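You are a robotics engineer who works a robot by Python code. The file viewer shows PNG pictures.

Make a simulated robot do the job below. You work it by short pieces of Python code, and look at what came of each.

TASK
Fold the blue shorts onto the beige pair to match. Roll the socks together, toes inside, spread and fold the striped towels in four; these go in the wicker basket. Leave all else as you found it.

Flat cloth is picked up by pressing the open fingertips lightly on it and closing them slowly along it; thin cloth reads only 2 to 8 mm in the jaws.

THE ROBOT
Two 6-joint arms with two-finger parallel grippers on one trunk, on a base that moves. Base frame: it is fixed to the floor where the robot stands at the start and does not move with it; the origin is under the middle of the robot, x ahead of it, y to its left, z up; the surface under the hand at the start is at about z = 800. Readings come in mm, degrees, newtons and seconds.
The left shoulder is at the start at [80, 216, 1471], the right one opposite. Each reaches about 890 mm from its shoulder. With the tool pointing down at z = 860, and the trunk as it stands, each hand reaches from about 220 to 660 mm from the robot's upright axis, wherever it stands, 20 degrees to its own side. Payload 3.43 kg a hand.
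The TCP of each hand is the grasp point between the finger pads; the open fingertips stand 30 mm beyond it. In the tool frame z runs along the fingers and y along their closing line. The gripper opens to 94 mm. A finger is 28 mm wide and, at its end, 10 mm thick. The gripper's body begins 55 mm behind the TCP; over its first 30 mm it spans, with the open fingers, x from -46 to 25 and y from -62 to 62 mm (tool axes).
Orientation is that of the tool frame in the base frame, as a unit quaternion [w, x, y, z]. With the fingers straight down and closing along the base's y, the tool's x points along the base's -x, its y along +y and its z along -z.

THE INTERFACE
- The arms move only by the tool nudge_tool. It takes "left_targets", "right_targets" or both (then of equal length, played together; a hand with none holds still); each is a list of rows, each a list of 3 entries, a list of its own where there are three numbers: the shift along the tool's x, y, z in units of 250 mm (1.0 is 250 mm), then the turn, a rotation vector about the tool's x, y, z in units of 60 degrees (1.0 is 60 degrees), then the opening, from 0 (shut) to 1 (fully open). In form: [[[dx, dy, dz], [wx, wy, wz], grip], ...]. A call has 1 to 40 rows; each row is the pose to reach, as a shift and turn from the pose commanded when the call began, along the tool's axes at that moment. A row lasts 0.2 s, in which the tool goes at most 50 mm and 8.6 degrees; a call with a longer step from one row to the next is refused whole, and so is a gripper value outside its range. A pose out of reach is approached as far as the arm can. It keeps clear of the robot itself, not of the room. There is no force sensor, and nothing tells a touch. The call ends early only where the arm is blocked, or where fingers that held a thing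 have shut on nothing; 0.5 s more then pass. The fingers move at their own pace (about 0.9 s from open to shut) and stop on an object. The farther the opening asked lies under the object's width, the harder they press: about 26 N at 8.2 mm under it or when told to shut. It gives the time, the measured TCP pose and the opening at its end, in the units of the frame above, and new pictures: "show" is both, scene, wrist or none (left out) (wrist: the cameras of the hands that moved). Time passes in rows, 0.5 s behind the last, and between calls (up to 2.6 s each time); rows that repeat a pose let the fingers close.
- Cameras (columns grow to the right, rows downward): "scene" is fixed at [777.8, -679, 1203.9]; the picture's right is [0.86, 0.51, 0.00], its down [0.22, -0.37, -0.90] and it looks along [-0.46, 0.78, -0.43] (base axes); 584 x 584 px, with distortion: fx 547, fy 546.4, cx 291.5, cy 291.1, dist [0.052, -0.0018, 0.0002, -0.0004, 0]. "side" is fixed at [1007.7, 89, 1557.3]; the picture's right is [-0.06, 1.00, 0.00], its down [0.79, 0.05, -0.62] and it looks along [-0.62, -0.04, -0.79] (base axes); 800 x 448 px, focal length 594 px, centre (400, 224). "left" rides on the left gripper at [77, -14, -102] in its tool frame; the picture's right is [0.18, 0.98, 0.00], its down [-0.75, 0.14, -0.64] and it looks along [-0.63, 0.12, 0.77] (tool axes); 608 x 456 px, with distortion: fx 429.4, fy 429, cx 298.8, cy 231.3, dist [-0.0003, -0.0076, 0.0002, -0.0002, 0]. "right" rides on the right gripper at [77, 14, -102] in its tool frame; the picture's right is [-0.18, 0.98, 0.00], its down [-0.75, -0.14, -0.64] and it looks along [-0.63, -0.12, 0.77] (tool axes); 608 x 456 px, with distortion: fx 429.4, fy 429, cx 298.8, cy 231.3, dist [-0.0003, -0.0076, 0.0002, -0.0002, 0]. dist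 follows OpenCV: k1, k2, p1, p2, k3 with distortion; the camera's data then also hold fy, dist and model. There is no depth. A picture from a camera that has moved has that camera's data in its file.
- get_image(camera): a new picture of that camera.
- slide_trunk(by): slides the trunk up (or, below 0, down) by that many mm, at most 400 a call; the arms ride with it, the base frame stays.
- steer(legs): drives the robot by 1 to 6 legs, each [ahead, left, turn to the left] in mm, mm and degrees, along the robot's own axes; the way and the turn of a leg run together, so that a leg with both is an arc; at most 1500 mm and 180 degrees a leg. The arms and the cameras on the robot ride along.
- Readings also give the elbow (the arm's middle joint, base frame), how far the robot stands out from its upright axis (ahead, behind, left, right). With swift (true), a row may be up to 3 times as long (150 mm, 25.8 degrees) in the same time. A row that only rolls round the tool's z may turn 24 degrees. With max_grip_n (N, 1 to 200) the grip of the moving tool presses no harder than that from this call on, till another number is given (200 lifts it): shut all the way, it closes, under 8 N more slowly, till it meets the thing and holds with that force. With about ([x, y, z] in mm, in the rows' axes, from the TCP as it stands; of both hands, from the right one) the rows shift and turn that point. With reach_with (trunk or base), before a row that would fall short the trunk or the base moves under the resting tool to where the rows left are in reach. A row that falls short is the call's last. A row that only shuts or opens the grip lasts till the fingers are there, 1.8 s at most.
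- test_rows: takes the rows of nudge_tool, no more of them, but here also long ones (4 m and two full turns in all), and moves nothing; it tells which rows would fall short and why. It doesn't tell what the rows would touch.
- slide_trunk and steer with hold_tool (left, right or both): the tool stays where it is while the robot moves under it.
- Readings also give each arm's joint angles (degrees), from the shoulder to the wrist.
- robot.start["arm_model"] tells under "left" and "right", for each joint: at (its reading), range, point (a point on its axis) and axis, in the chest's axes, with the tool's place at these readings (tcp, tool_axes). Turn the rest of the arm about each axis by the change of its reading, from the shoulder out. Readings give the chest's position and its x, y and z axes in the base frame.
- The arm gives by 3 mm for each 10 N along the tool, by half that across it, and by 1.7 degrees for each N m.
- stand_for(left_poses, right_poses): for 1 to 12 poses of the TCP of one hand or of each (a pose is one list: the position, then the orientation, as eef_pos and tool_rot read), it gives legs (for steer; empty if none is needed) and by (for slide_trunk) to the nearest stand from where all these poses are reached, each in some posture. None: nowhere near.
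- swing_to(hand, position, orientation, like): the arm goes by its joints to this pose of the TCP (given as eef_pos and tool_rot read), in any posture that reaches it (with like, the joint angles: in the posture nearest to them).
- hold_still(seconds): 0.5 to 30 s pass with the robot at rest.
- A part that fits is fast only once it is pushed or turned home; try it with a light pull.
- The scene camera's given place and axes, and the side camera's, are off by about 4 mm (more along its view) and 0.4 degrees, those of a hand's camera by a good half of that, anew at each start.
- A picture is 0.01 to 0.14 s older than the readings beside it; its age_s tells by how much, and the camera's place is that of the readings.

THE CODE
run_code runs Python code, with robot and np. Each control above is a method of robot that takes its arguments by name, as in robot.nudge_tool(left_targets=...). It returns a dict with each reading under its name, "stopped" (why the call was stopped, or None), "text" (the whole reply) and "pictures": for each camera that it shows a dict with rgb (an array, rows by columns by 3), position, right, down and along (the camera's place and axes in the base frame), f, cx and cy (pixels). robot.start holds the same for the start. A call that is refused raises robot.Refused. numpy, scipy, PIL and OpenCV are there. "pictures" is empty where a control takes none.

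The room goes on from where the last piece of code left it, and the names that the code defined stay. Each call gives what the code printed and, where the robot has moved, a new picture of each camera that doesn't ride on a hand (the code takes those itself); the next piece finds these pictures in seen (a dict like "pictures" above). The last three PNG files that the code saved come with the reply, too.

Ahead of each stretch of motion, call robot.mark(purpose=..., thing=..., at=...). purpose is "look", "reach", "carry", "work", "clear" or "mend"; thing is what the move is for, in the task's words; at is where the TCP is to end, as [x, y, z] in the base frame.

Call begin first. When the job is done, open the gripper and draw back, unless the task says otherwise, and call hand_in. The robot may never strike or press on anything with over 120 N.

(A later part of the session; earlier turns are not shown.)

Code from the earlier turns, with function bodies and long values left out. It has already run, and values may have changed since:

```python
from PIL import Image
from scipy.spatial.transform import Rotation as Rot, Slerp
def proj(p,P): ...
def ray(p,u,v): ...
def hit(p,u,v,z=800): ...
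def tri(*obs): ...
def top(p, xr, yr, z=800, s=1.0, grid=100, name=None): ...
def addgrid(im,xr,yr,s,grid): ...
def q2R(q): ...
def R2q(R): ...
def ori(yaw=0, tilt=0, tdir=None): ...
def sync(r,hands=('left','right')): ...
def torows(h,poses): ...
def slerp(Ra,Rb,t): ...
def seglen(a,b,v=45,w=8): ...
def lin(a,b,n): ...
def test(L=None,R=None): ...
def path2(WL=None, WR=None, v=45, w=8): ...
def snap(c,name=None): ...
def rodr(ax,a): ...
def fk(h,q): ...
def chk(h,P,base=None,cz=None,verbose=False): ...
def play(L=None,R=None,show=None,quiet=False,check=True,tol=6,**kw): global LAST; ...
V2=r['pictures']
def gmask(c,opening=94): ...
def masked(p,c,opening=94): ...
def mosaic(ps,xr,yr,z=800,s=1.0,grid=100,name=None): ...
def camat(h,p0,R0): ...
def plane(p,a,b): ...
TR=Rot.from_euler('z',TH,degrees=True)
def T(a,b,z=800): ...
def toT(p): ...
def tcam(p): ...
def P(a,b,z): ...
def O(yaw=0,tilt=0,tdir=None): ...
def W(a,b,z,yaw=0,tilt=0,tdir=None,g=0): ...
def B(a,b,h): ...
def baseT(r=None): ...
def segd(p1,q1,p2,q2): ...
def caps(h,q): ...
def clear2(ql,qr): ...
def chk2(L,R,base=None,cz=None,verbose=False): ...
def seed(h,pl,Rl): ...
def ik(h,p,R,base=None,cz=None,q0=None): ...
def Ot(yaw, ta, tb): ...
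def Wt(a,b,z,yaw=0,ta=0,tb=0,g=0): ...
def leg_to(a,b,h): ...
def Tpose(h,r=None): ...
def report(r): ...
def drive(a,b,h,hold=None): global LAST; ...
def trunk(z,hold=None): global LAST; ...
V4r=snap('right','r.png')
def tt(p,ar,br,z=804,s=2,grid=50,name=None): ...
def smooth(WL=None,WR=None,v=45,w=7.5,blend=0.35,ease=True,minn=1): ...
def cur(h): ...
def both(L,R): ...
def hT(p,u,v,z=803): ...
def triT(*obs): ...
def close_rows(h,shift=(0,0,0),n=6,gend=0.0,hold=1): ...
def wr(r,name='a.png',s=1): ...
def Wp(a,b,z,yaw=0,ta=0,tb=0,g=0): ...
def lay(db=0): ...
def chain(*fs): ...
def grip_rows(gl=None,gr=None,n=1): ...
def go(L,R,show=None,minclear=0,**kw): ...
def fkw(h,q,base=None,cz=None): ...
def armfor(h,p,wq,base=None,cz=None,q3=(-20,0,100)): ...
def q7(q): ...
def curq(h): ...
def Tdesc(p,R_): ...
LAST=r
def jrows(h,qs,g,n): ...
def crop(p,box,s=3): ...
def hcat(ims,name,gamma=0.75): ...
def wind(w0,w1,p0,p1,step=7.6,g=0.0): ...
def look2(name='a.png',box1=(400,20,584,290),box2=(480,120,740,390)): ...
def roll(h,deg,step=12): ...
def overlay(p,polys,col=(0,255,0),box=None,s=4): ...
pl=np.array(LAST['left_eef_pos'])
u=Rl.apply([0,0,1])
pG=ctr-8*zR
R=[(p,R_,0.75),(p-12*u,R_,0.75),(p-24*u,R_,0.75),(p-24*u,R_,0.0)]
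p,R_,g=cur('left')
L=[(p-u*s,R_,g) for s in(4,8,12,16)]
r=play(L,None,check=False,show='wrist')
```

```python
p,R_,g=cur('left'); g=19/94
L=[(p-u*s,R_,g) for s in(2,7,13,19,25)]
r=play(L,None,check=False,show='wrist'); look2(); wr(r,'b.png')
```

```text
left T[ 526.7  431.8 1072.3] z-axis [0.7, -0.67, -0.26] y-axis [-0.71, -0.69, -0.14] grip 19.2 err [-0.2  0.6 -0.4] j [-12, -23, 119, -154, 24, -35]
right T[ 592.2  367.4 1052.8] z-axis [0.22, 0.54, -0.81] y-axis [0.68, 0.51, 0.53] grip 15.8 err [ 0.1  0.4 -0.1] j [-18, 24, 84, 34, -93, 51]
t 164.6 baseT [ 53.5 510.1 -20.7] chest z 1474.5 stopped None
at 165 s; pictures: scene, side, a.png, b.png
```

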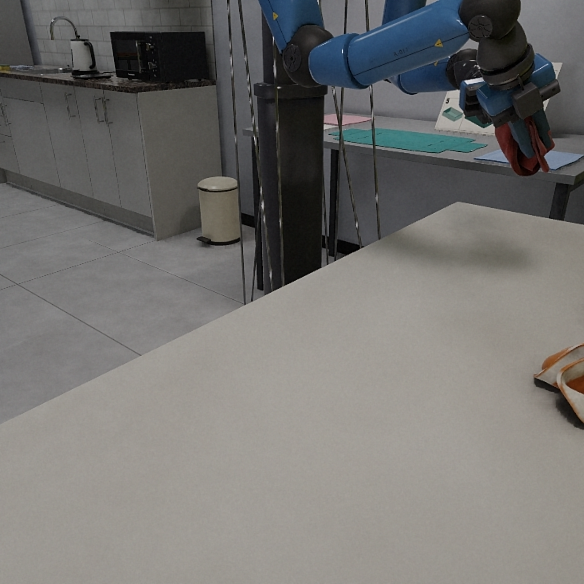

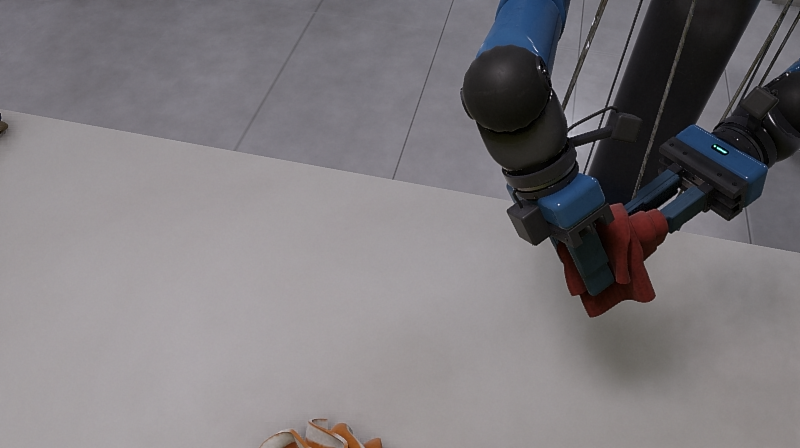

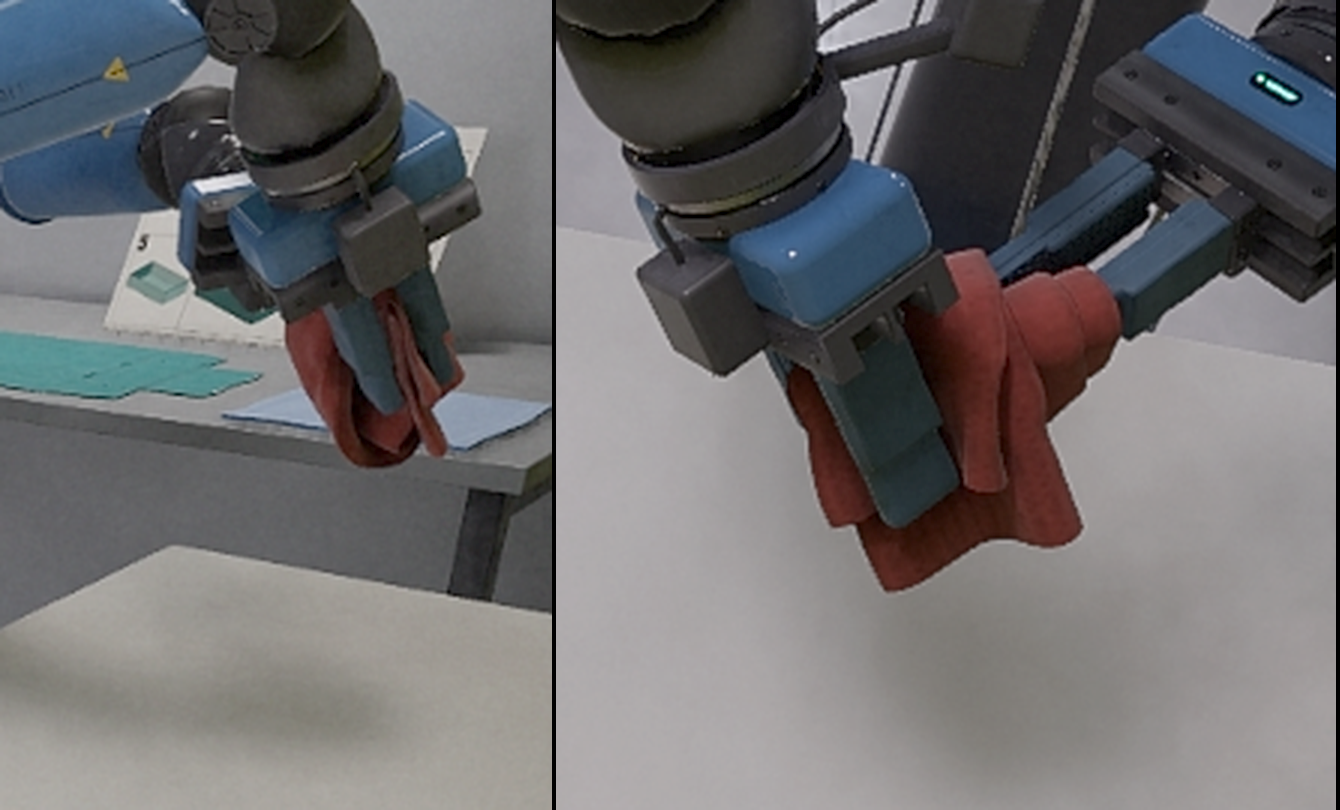

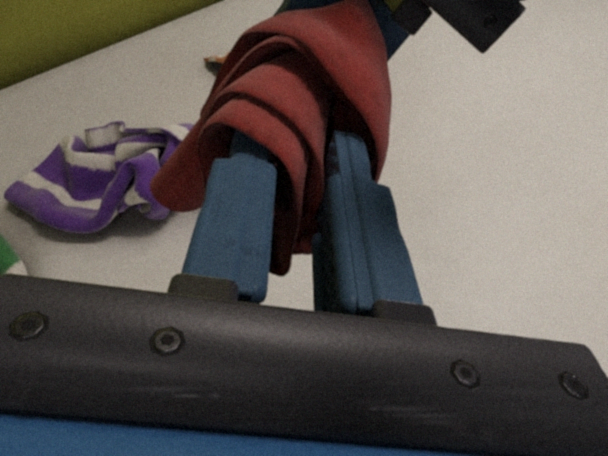

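```python
p,R_,g=cur('left'); q,Rq,gq=cur('right')
L=[(p-u*s,R_,g) for s in(4,8,12,16,20)]; R=[(q+u*s,Rq,gq) for s in(4,10,18,28,36)]
t=test(L,R)
r=play(L,R,check=False,show='wrist'); look2(); wr(r,'b.png',1.3)
```

```text
every row is in reach
left T[ 512.4  444.7 1077.2] z-axis [0.7, -0.67, -0.26] y-axis [-0.71, -0.69, -0.14] grip 19.2 err [-0.4  0.1 -0.5] j [-12, -26, 122, -152, 24, -38]
right T[ 617.8  342.6 1043.9] z-axis [0.22, 0.54, -0.81] y-axis [0.68, 0.51, 0.53] grip 15.8 err [ 0.5 -0.3  0. ] j [-15, 28, 75, 34, -91, 47]
t 166.1 baseT [ 53.5 510.1 -20.7] chest z 1474.5 stopped None
at 166 s; pictures: scene, side, a.png, b.png
```

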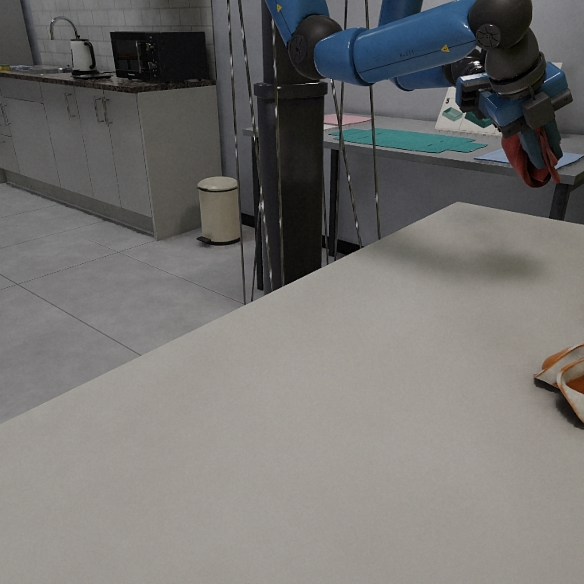

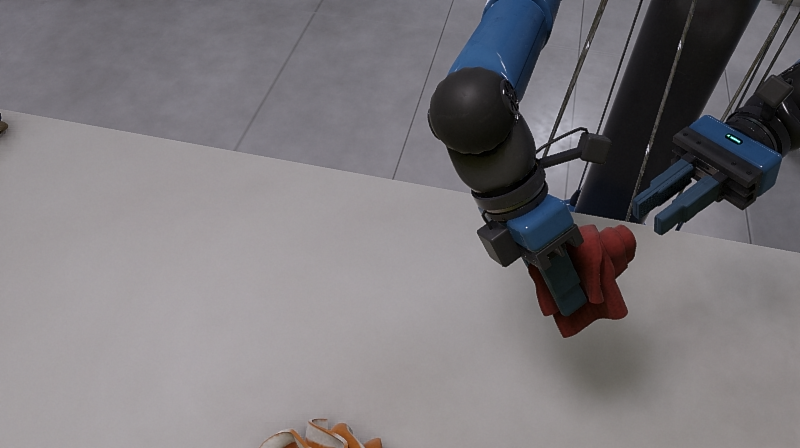

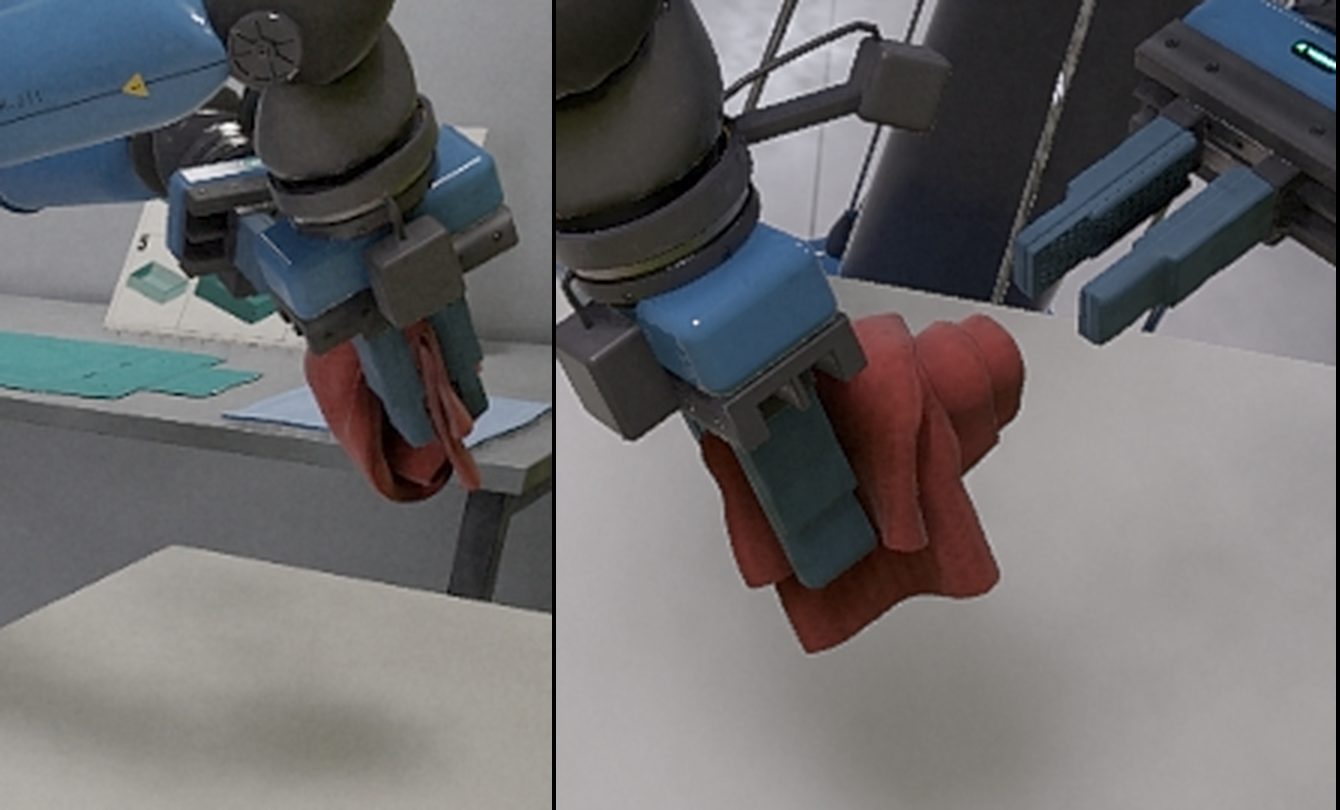

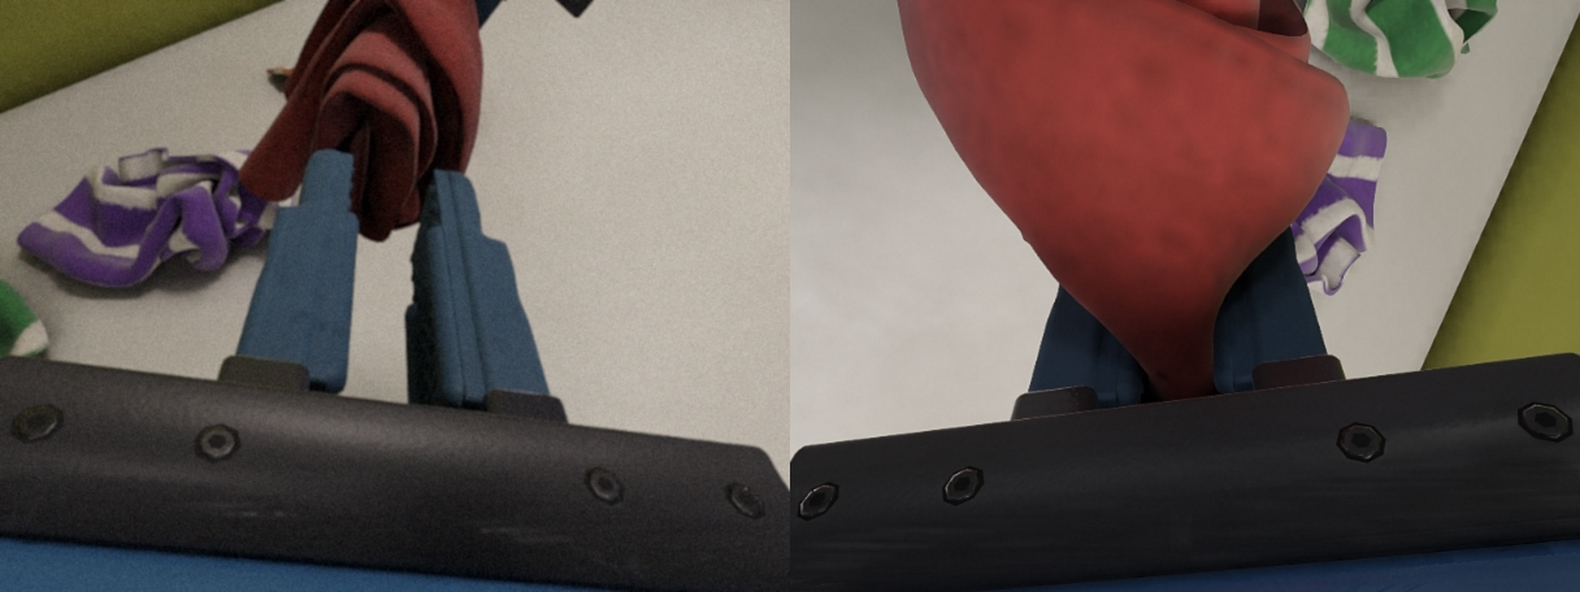

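```python
n1,d1=plane(tcam(V4r),(372,8),(165,315)); n2,d2=plane(tcam(V2['right']),(243,53),(155,146))
for b_ in(-650,-800,-1000): print(np.linalg.solve(np.array([n1,n2,[0,1,0]]),[d1,d2,b_]))
for z in(890,910,925): print(z,[hT(V2['right'],*uv,z)[:2] for uv in[(262,36),(434,126),(250,228),(107,192)]])
print('floor',[hT(V2['right'],*uv,808)[:2] for uv in[(245,181),(165,166),(372,100)]])
Image.fromarray(crop(V2['right'],(80,0,460,250),4)).save('a.png')
```

```text
[ 654.3 -650.   907.1]
[ 653.7 -800.   908.9]
[  653.  -1000.    911.4]
890 [array([ 668.1, -575.1]), array([ 996.3, -572.6]), array([ 1006.6, -1081.8]), array([  661.2, -1029.2])]
910 [array([ 654.2, -558.8]), array([ 963.1, -556.4]), array([  972.8, -1035.8]), array([ 647.7, -986.2])]
925 [array([ 643.7, -546.6]), array([ 938.2, -544.3]), array([  947.5, -1001.2]), array([ 637.6, -954. ])]
floor [array([  951.8, -1013.3]), array([  771.7, -1033.1]), array([ 962.1, -651.8])]
at 166 s; pictures: a.png
```

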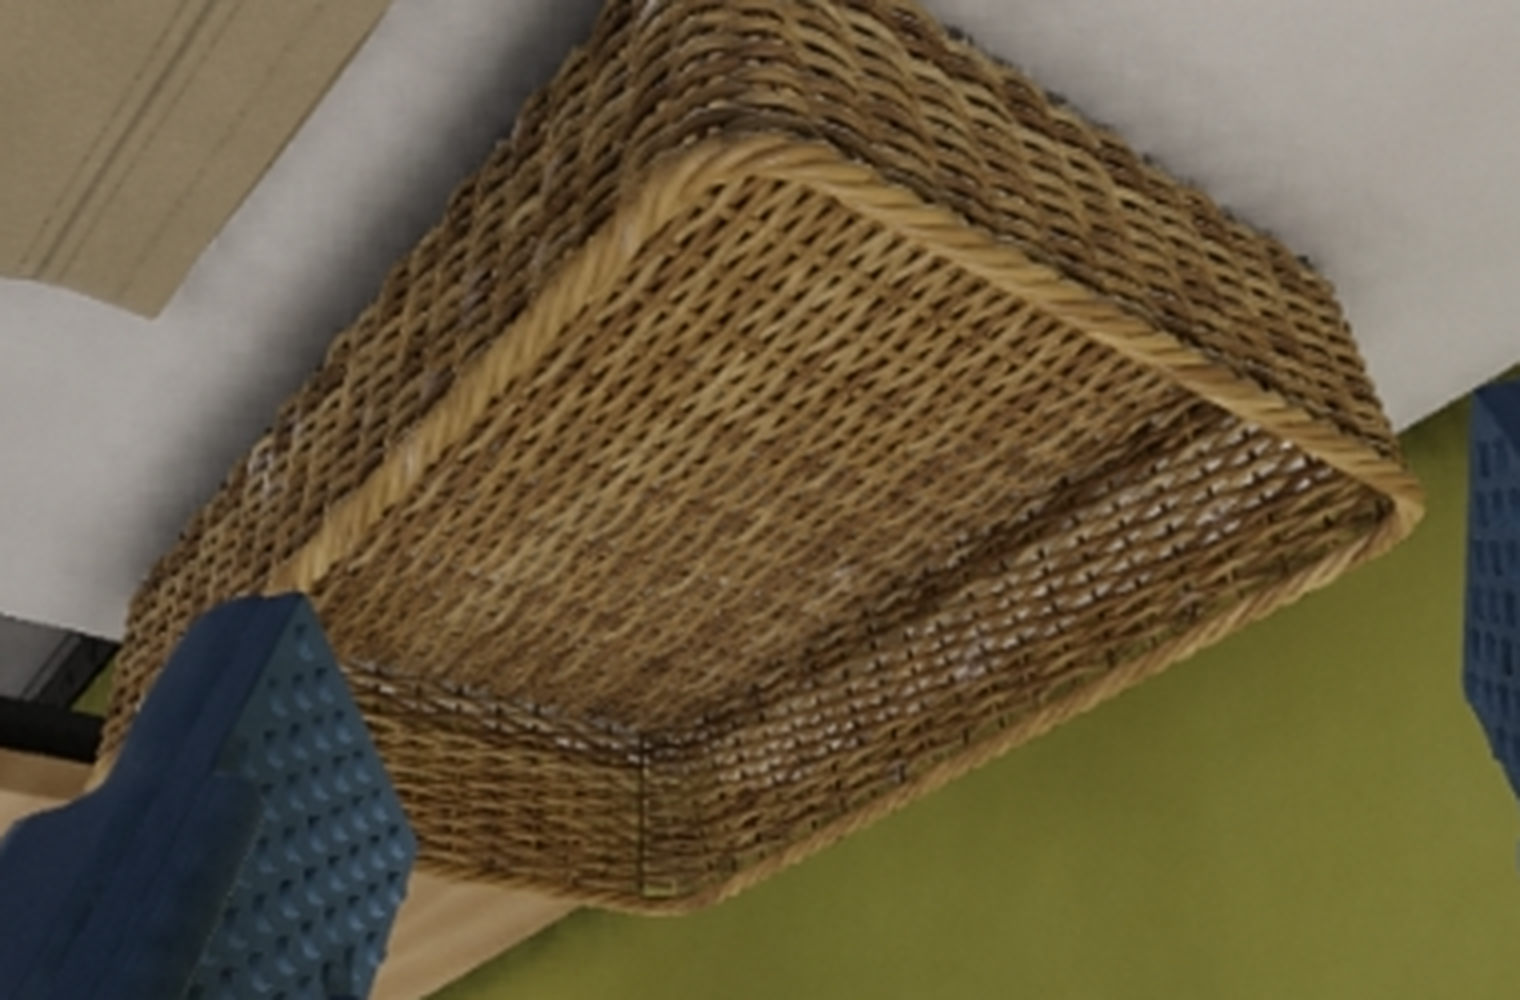

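```python
def rel(Wq,bt):
    """pose to take now so that it becomes Wq once the base stands at bt (T axes)"""
    x,y,h=LAST['robot x, y, heading']; tx,ty,th=B(*bt); dR=Rot.from_euler('z',h-th,degrees=True)
    return (dR.apply(Wq[0]-[tx,ty,0])+[x,y,0],dR*Wq[1],Wq[2])
bt=(100,-700,10)
hov=Wp(855,-910,1020,90,45,0,0)
print(chk('right',[hov],B(*bt),1475),chk('right',[hov,Wp(860,-910,835,90,45)],B(*bt),1420))
_,R=smooth(None,[rel(hov,bt)],v=45,w=8)
robot.mark(purpose='carry',thing='socks',at=P(840,-910,856).tolist())
r=go(None,R,minclear=-99)
lp=rel(Wp(560,-560,1010,-35,22,0,1),bt); ql,e,m,_=ik('left',lp[0],lp[1]); print(ql,e,m)
r=robot.swing_to(hand='left',position=lp[0].tolist(),orientation=R2q(lp[1]),like=q7(ql)); LAST=r; sync(r,['left']); report(r)
```

```text
{'err': np.float64(0.0), 'margin': np.float64(56.1), 'elbz': 1146} {'err': np.float64(0.2), 'margin': np.float64(47.0), 'elbz': 1096}
18 rows {'err': 0.1, 'marg': 14.8, 'arm': 86.0, 'trunk': 64.5, 'elbz': 1132.7} every row is in reach
left T[ 512.5  444.6 1077.1] z-axis [0.7, -0.67, -0.26] y-axis [-0.71, -0.69, -0.14] grip 19.2 err [-0.3  0.1 -0.6] j [-12, -26, 122, -152, 24, -38]
right T[ 577.5  -45.  1040.7] z-axis [0.61, -0.36, -0.71] y-axis [-0.61, 0.37, -0.7] grip 14.6 err [ 0.3  0.  -0.5] j [12, 20, 84, 1, -59, -91]
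t 170.8 baseT [ 53.5 510.1 -20.7] chest z 1474.5 stopped None
[-24.6   1.  116.7  -5.4 -96.3 -22.1] 0.15124893891889 18.665201260857174
left T[ 510.8  401.8 1037.2] z-axis [0.32, -0.19, -0.93] y-axis [0.87, 0.43, 0.21] grip 19.2 err [0. 0. 0.] j [-25, 1, 117, -5, -96, -22]
right T[ 577.7  -45.1 1040.6] z-axis [0.61, -0.36, -0.71] y-axis [-0.61, 0.37, -0.7] grip 14.6 err [ 0.5 -0.  -0.6] j [12, 20, 84, 1, -59, -91]
t 175.2 baseT [ 53.5 510.1 -20.7] chest z 1474.5 stopped None
at 175 s; pictures: scene, side
```

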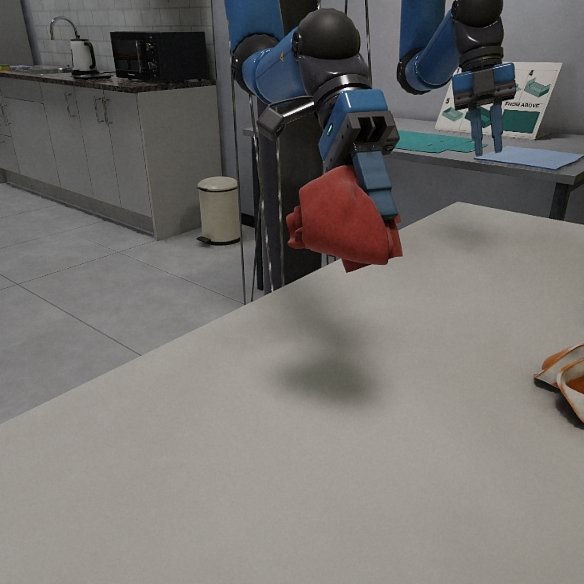

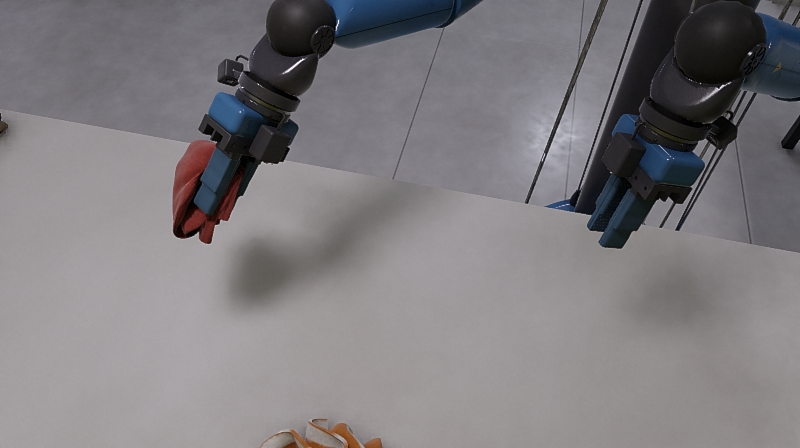

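```python
hcat([crop(seen['scene'],(260,140,430,300),5),crop(seen['side'],(140,110,300,270),5)],'b.png')
r=drive(*bt)
V9={c:snap(c) for c in('left','right')}
Image.fromarray(np.hstack([V9['left']['rgb'],V9['right']['rgb']])).save('a.png')
```

```text
left T[ 548.2 -573.2 1037.7] z-axis [0.38, -0.0, -0.93] y-axis [0.54, 0.82, 0.22] grip 19.2 err [0. 0. 0.] j [-25, 1, 117, -5, -96, -22]
right T[ 831.8 -924.9 1041. ] z-axis [0.71, -0.01, -0.71] y-axis [-0.71, 0.01, -0.71] grip 14.4 err [0. 0. 0.] j [12, 20, 84, 1, -59, -91]
t 207.2 baseT [  98.3 -710.6   10.1] chest z 1474.5 stopped None
at 207 s; pictures: scene, side, b.png, a.png
```

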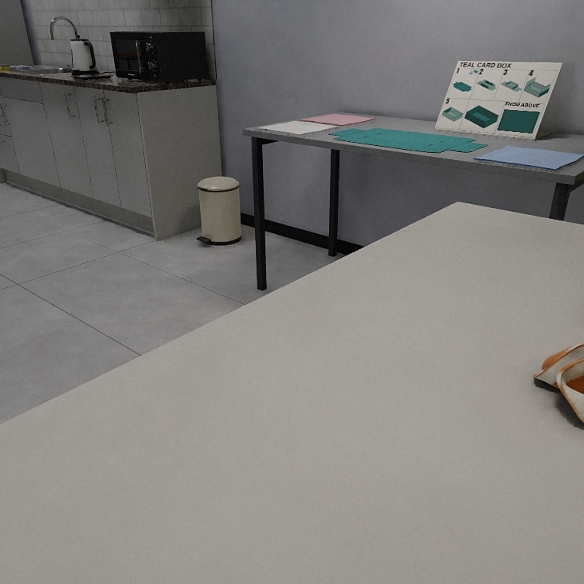

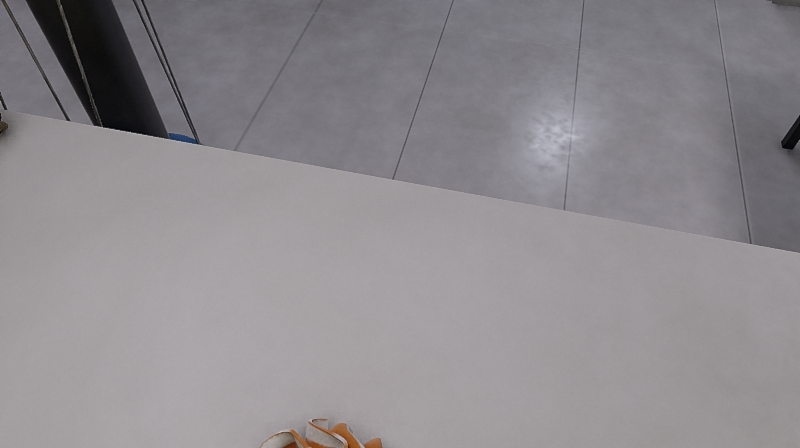

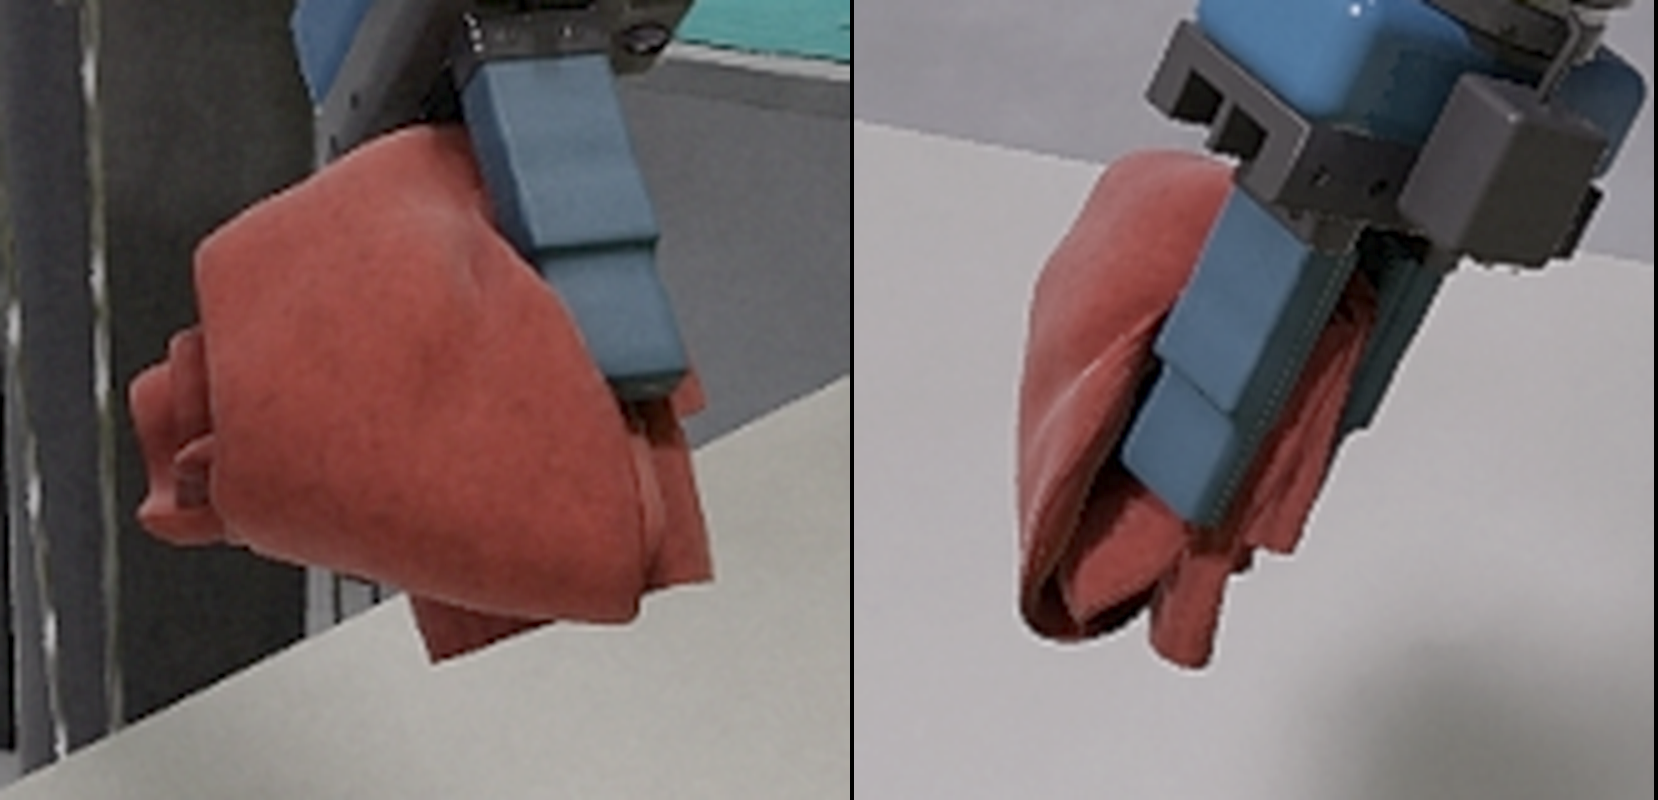

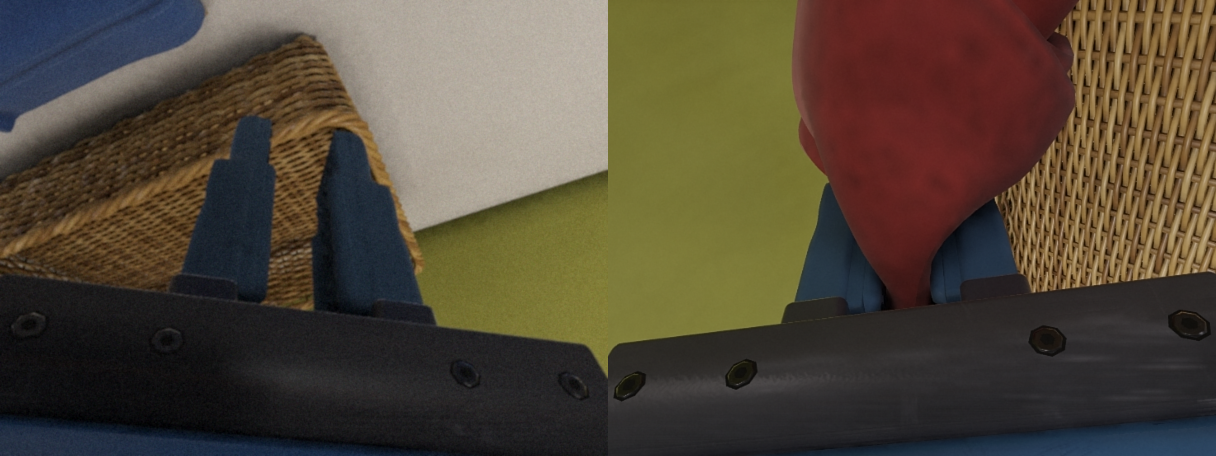

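```python
r=trunk(1425)
lw=Wp(700,-680,1010,-52,14,-8,1)
print(proj(camat('left',lw[0],lw[1]),np.array([P(860,-950,830),P(900,-1000,810),P(800,-900,810)])).round().tolist())
L,R=smooth([lw,lw],[Wp(880,-912,900,90,45),Wp(868,-910,834,90,46)],v=30)
L=lin(cur('left'),lw,len(R))
r=go(L,R,show='wrist'); wr(r,s=1.4)
```

```text
left T[ 548.3 -572.9  989.2] z-axis [0.38, -0.0, -0.93] y-axis [0.53, 0.82, 0.22] grip 19.2 err [0. 0. 0.] j [-25, 1, 117, -5, -96, -22]
right T[ 831.2 -924.6  991.7] z-axis [0.71, -0.01, -0.71] y-axis [-0.71, 0.01, -0.71] grip 14.4 err [0. 0. 0.] j [12, 20, 84, 1, -59, -91]
t 208.4 baseT [  98.3 -710.5   10.1] chest z 1425.1 stopped None
[[204.0, 230.0], [205.0, 245.0], [190.0, 171.0]]
10 rows {'err': 0.2, 'marg': 15.2, 'arm': 143.7, 'trunk': 66.1, 'elbz': 1066.7} every row is in reach
left T[ 692.8 -676.  1038.2] z-axis [0.24, -0.14, -0.96] y-axis [0.78, 0.62, 0.11] grip 94.0 err [-0.  -0.1 -0.6] j [-28, 32, 82, 3, -98, -33]
right T[ 847.3 -909.5  855.4] z-axis [0.72, 0.0, -0.7] y-axis [-0.7, -0.0, -0.72] grip 14.4 err [0.8 0.5 0.6] j [10, 25, 50, 1, -30, -91]
t 211.1 baseT [  98.3 -710.5   10.1] chest z 1425.1 stopped None
at 211 s; pictures: scene, side, a.png
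```

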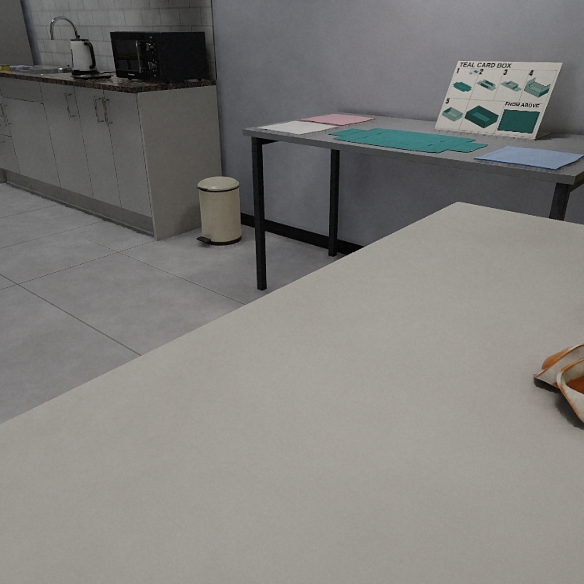

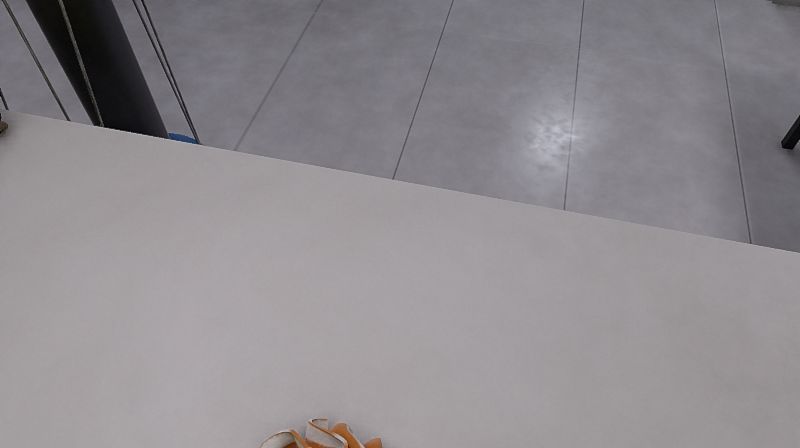

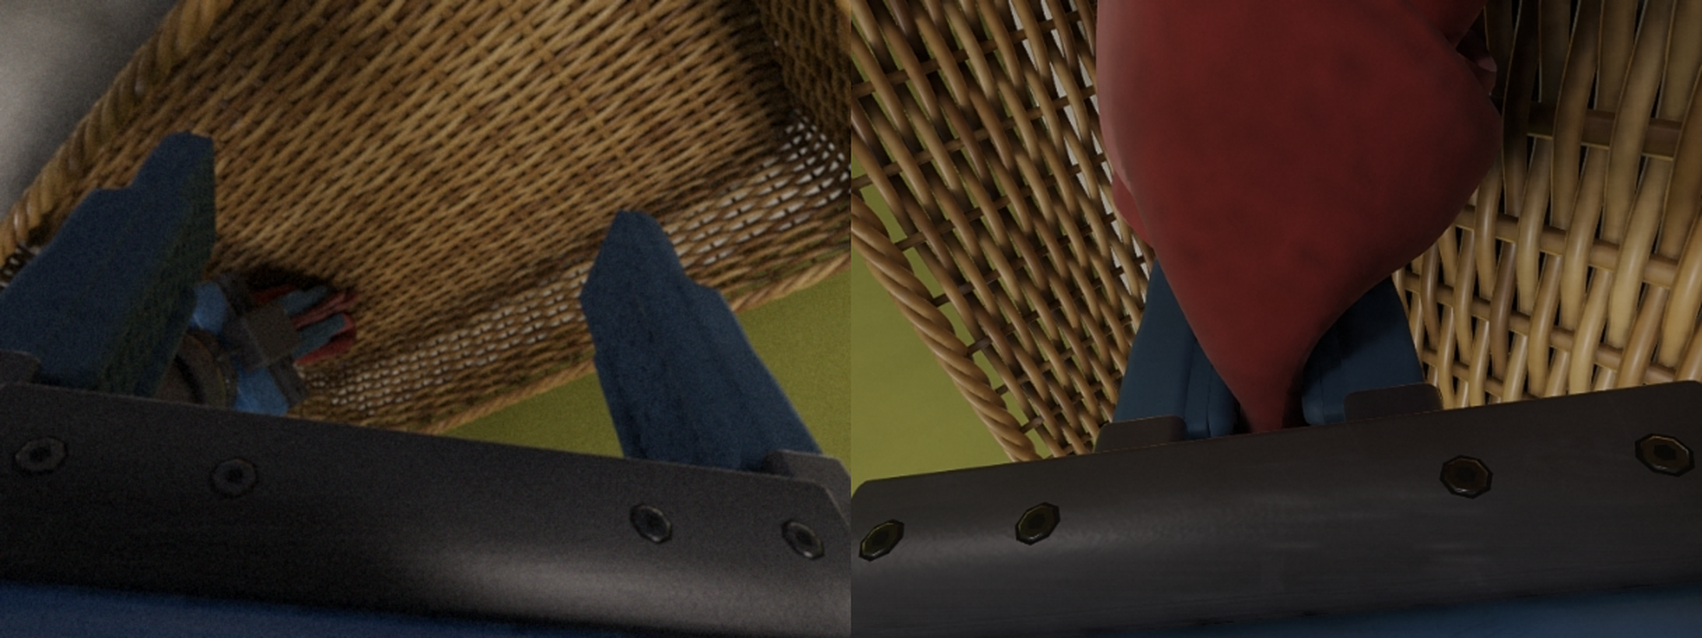

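```python
robot.mark(purpose='clear',thing='socks',at=P(830,-830,960).tolist())
p,R_,_=cur('right'); g=46/94
R=[(p,R_,g)]+[(p+TR.apply([-da,db,dz]),R_,g) for da,db,dz in[(0,8,2),(2,20,3),(4,35,5),(6,52,8),(10,70,20)]]
r=play(None,R,check=False,show='wrist',max_grip_n=200)
pl_=snap('left'); Image.fromarray(np.hstack([crop(pl_,(120,130,424,358),2),r['pictures']['right']['rgb']])).save('a.png')
```

```text
left T[ 692.8 -676.  1037.9] z-axis [0.24, -0.14, -0.96] y-axis [0.78, 0.62, 0.11] grip 94.0 err [-0.  -0.1 -0.9] j [-28, 32, 82, 3, -98, -33]
right T[ 836.7 -839.9  874.9] z-axis [0.72, 0.0, -0.7] y-axis [-0.7, -0.0, -0.72] grip 46.4 err [0.2 0.1 0.1] j [2, 22, 59, -10, -36, -76]
t 213.4 baseT [  98.3 -710.5   10.1] chest z 1425.1 stopped None
at 213 s; pictures: scene, side, a.png
```

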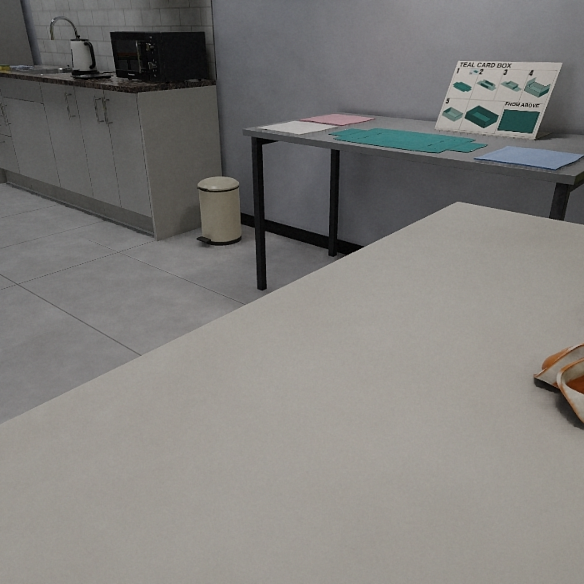

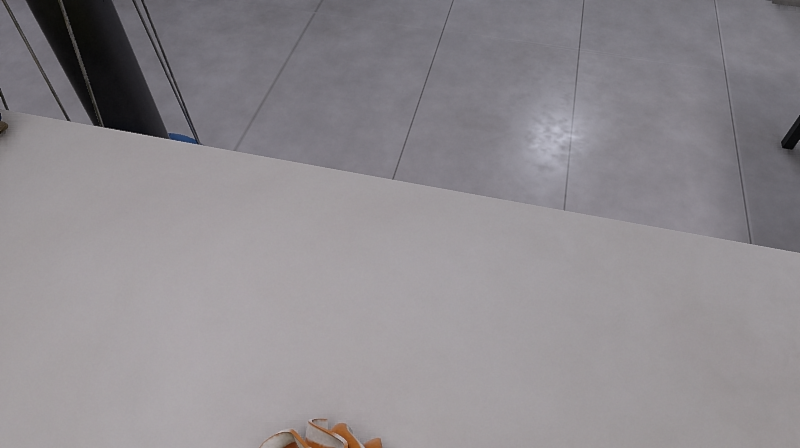

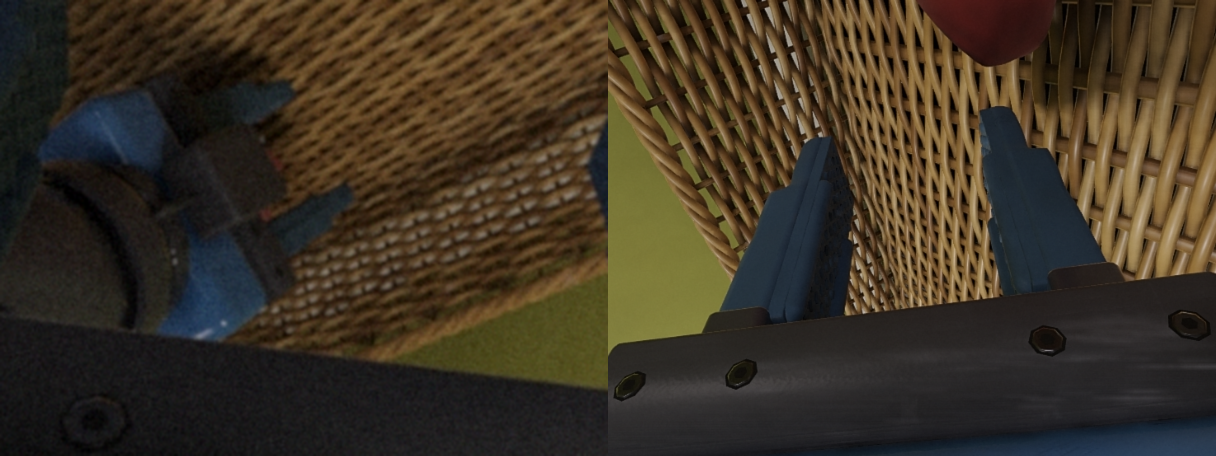

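```python
rw=Wp(790,-890,915,-35,14,0,1)
print(proj(camat('right',rw[0],rw[1]),np.array([P(860,-950,830),P(920,-1000,810),P(800,-900,810)])).round().tolist())
L,R=smooth([Wp(640,-600,1005,-35,14,-4,1),Wp(560,-480,1000,-10,14,0,1)],[Wp(830,-850,925,60,35,0,0.7),rw],v=45,w=8.2)
r=go(L,R,show='wrist'); V10=r['pictures']; Image.fromarray(crop(V10['right'],(100,0,520,300),3)).save('a.png')
tt(V10['right'],(760,1000),(-1060,-820),z=835,s=4,name='b.png');
```

```text
[[287.0, 184.0], [293.0, 236.0], [266.0, 54.0]]
17 rows {'err': 0.2, 'marg': 3.0, 'arm': 85.7, 'trunk': 68.1, 'elbz': 1071.2} every row is in reach
left T[ 552.8 -479.7 1028.3] z-axis [0.24, 0.0, -0.97] y-axis [0.17, 0.98, 0.04] grip 94.0 err [ 0.   0.3 -0.8] j [-9, 8, 119, 0, -112, -11]
right T[ 782.9 -889.8  943.7] z-axis [0.24, -0.0, -0.97] y-axis [0.55, 0.82, 0.14] grip 93.0 err [ 0.2  0.2 -0.4] j [8, 28, 73, -1, -86, 37]
t 217.3 baseT [  98.3 -710.5   10.1] chest z 1425.1 stopped None
at 217 s; pictures: scene, side, a.png, b.png
```

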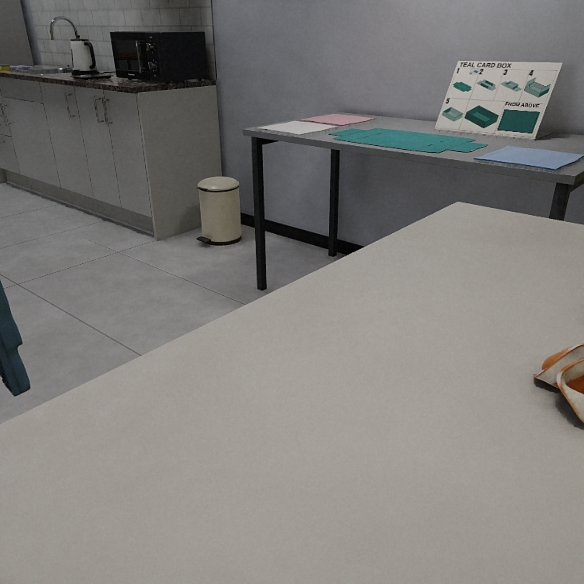

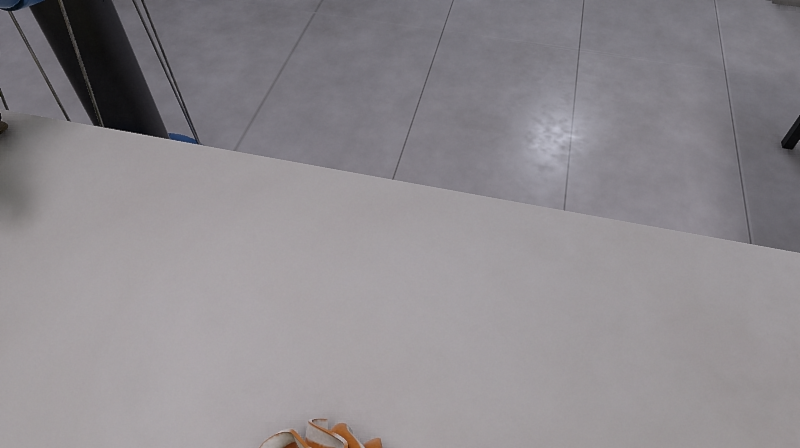

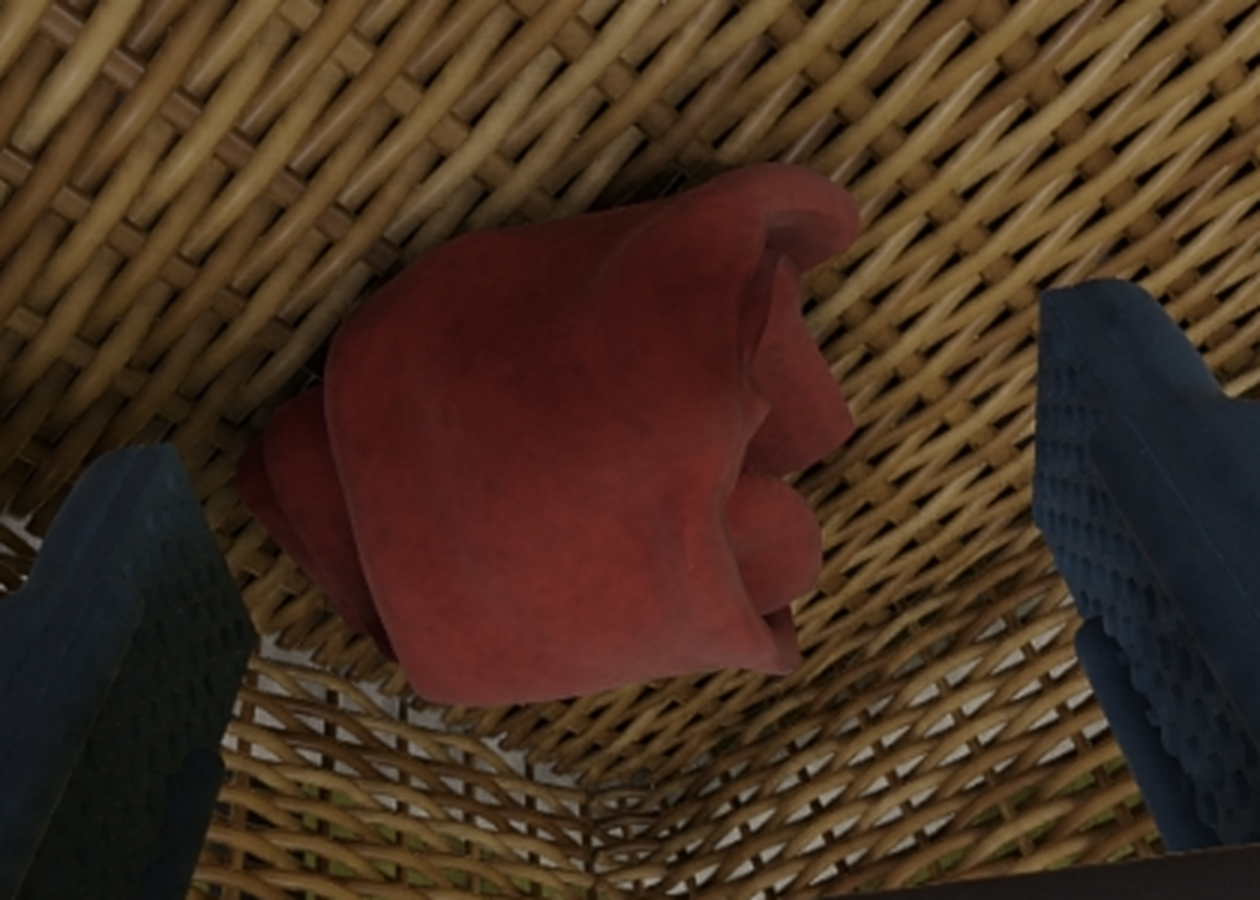

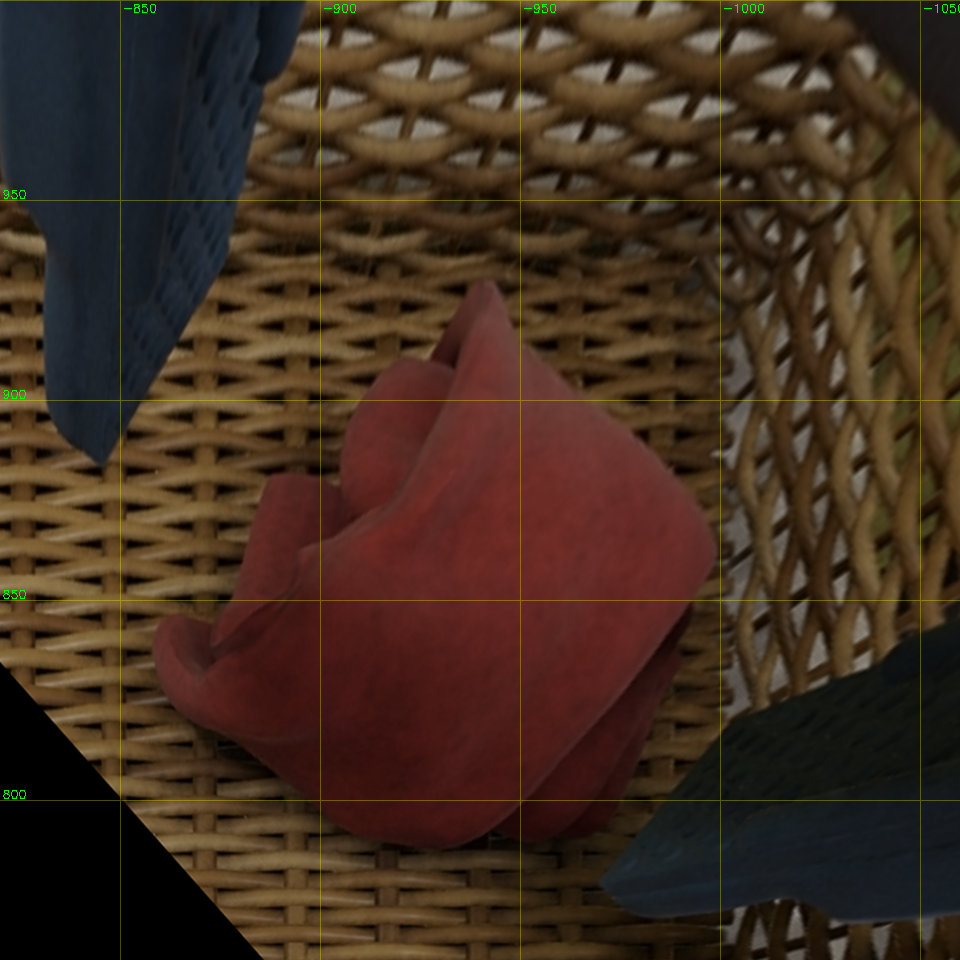

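```python
bt=(100,-60,10)
rw=Wp(745,60,950,15,12,3,1)
print(proj(camat('right',rw[0],rw[1]),np.array([P(740,130,810),P(960,130,820),P(850,210,820),P(850,30,820)])).round().tolist())
lw=Wp(520,290,990,0,14,0,1)
L,R=smooth([Wp(540,-430,995,-5,14,0,1),rel(lw,bt)],[Wp(775,-860,960,-25,14,0,1),rel(rw,bt)],v=45)
robot.mark(purpose='reach',thing='striped towels',at=P(850,130,860).tolist())
r=go(L,R)
r=drive(*bt)
V11={c:snap(c) for c in('left','right')}
hcat([crop(V11['right'],(0,0,608,340),2.5)],'a.png',0.85)
hcat([crop(V11['left'],(0,0,608,340),2)],'b.png',0.85)
```

```text
[[416.0, -14.0], [350.0, 238.0], [479.0, 153.0], [240.0, 144.0]]
9 rows {'err': 0.2, 'marg': 3.0, 'arm': 184.2, 'trunk': 72.6, 'elbz': 1066.5} every row is in reach
left T[ 510.5 -360.2 1018.7] z-axis [0.24, -0.0, -0.97] y-axis [-0.0, 1.0, -0.0] grip 94.0 err [ 0.  -0.4 -0.4] j [11, 4, 121, 5, -112, -18]
right T[ 736.6 -591.   979.3] z-axis [0.21, 0.05, -0.98] y-axis [-0.26, 0.97, -0.0] grip 93.0 err [-0.2 -0.  -0. ] j [-23, 38, 63, -4, -88, 17]
t 219.7 baseT [  98.3 -710.5   10.1] chest z 1425.1 stopped None
left T[ 520.2  287.  1018.8] z-axis [0.24, 0.0, -0.97] y-axis [0.01, 1.0, 0.0] grip 94.0 err [0. 0. 0.] j [11, 4, 121, 5, -112, -18]
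right T[745.1  54.2 979.2] z-axis [0.21, 0.05, -0.98] y-axis [-0.25, 0.97, -0.0] grip 93.0 err [0. 0. 0.] j [-23, 38, 63, -4, -88, 17]
t 223.7 baseT [107.2 -58.6   9.2] chest z 1425.1 stopped None
at 224 s; pictures: scene, side, a.png, b.png
```

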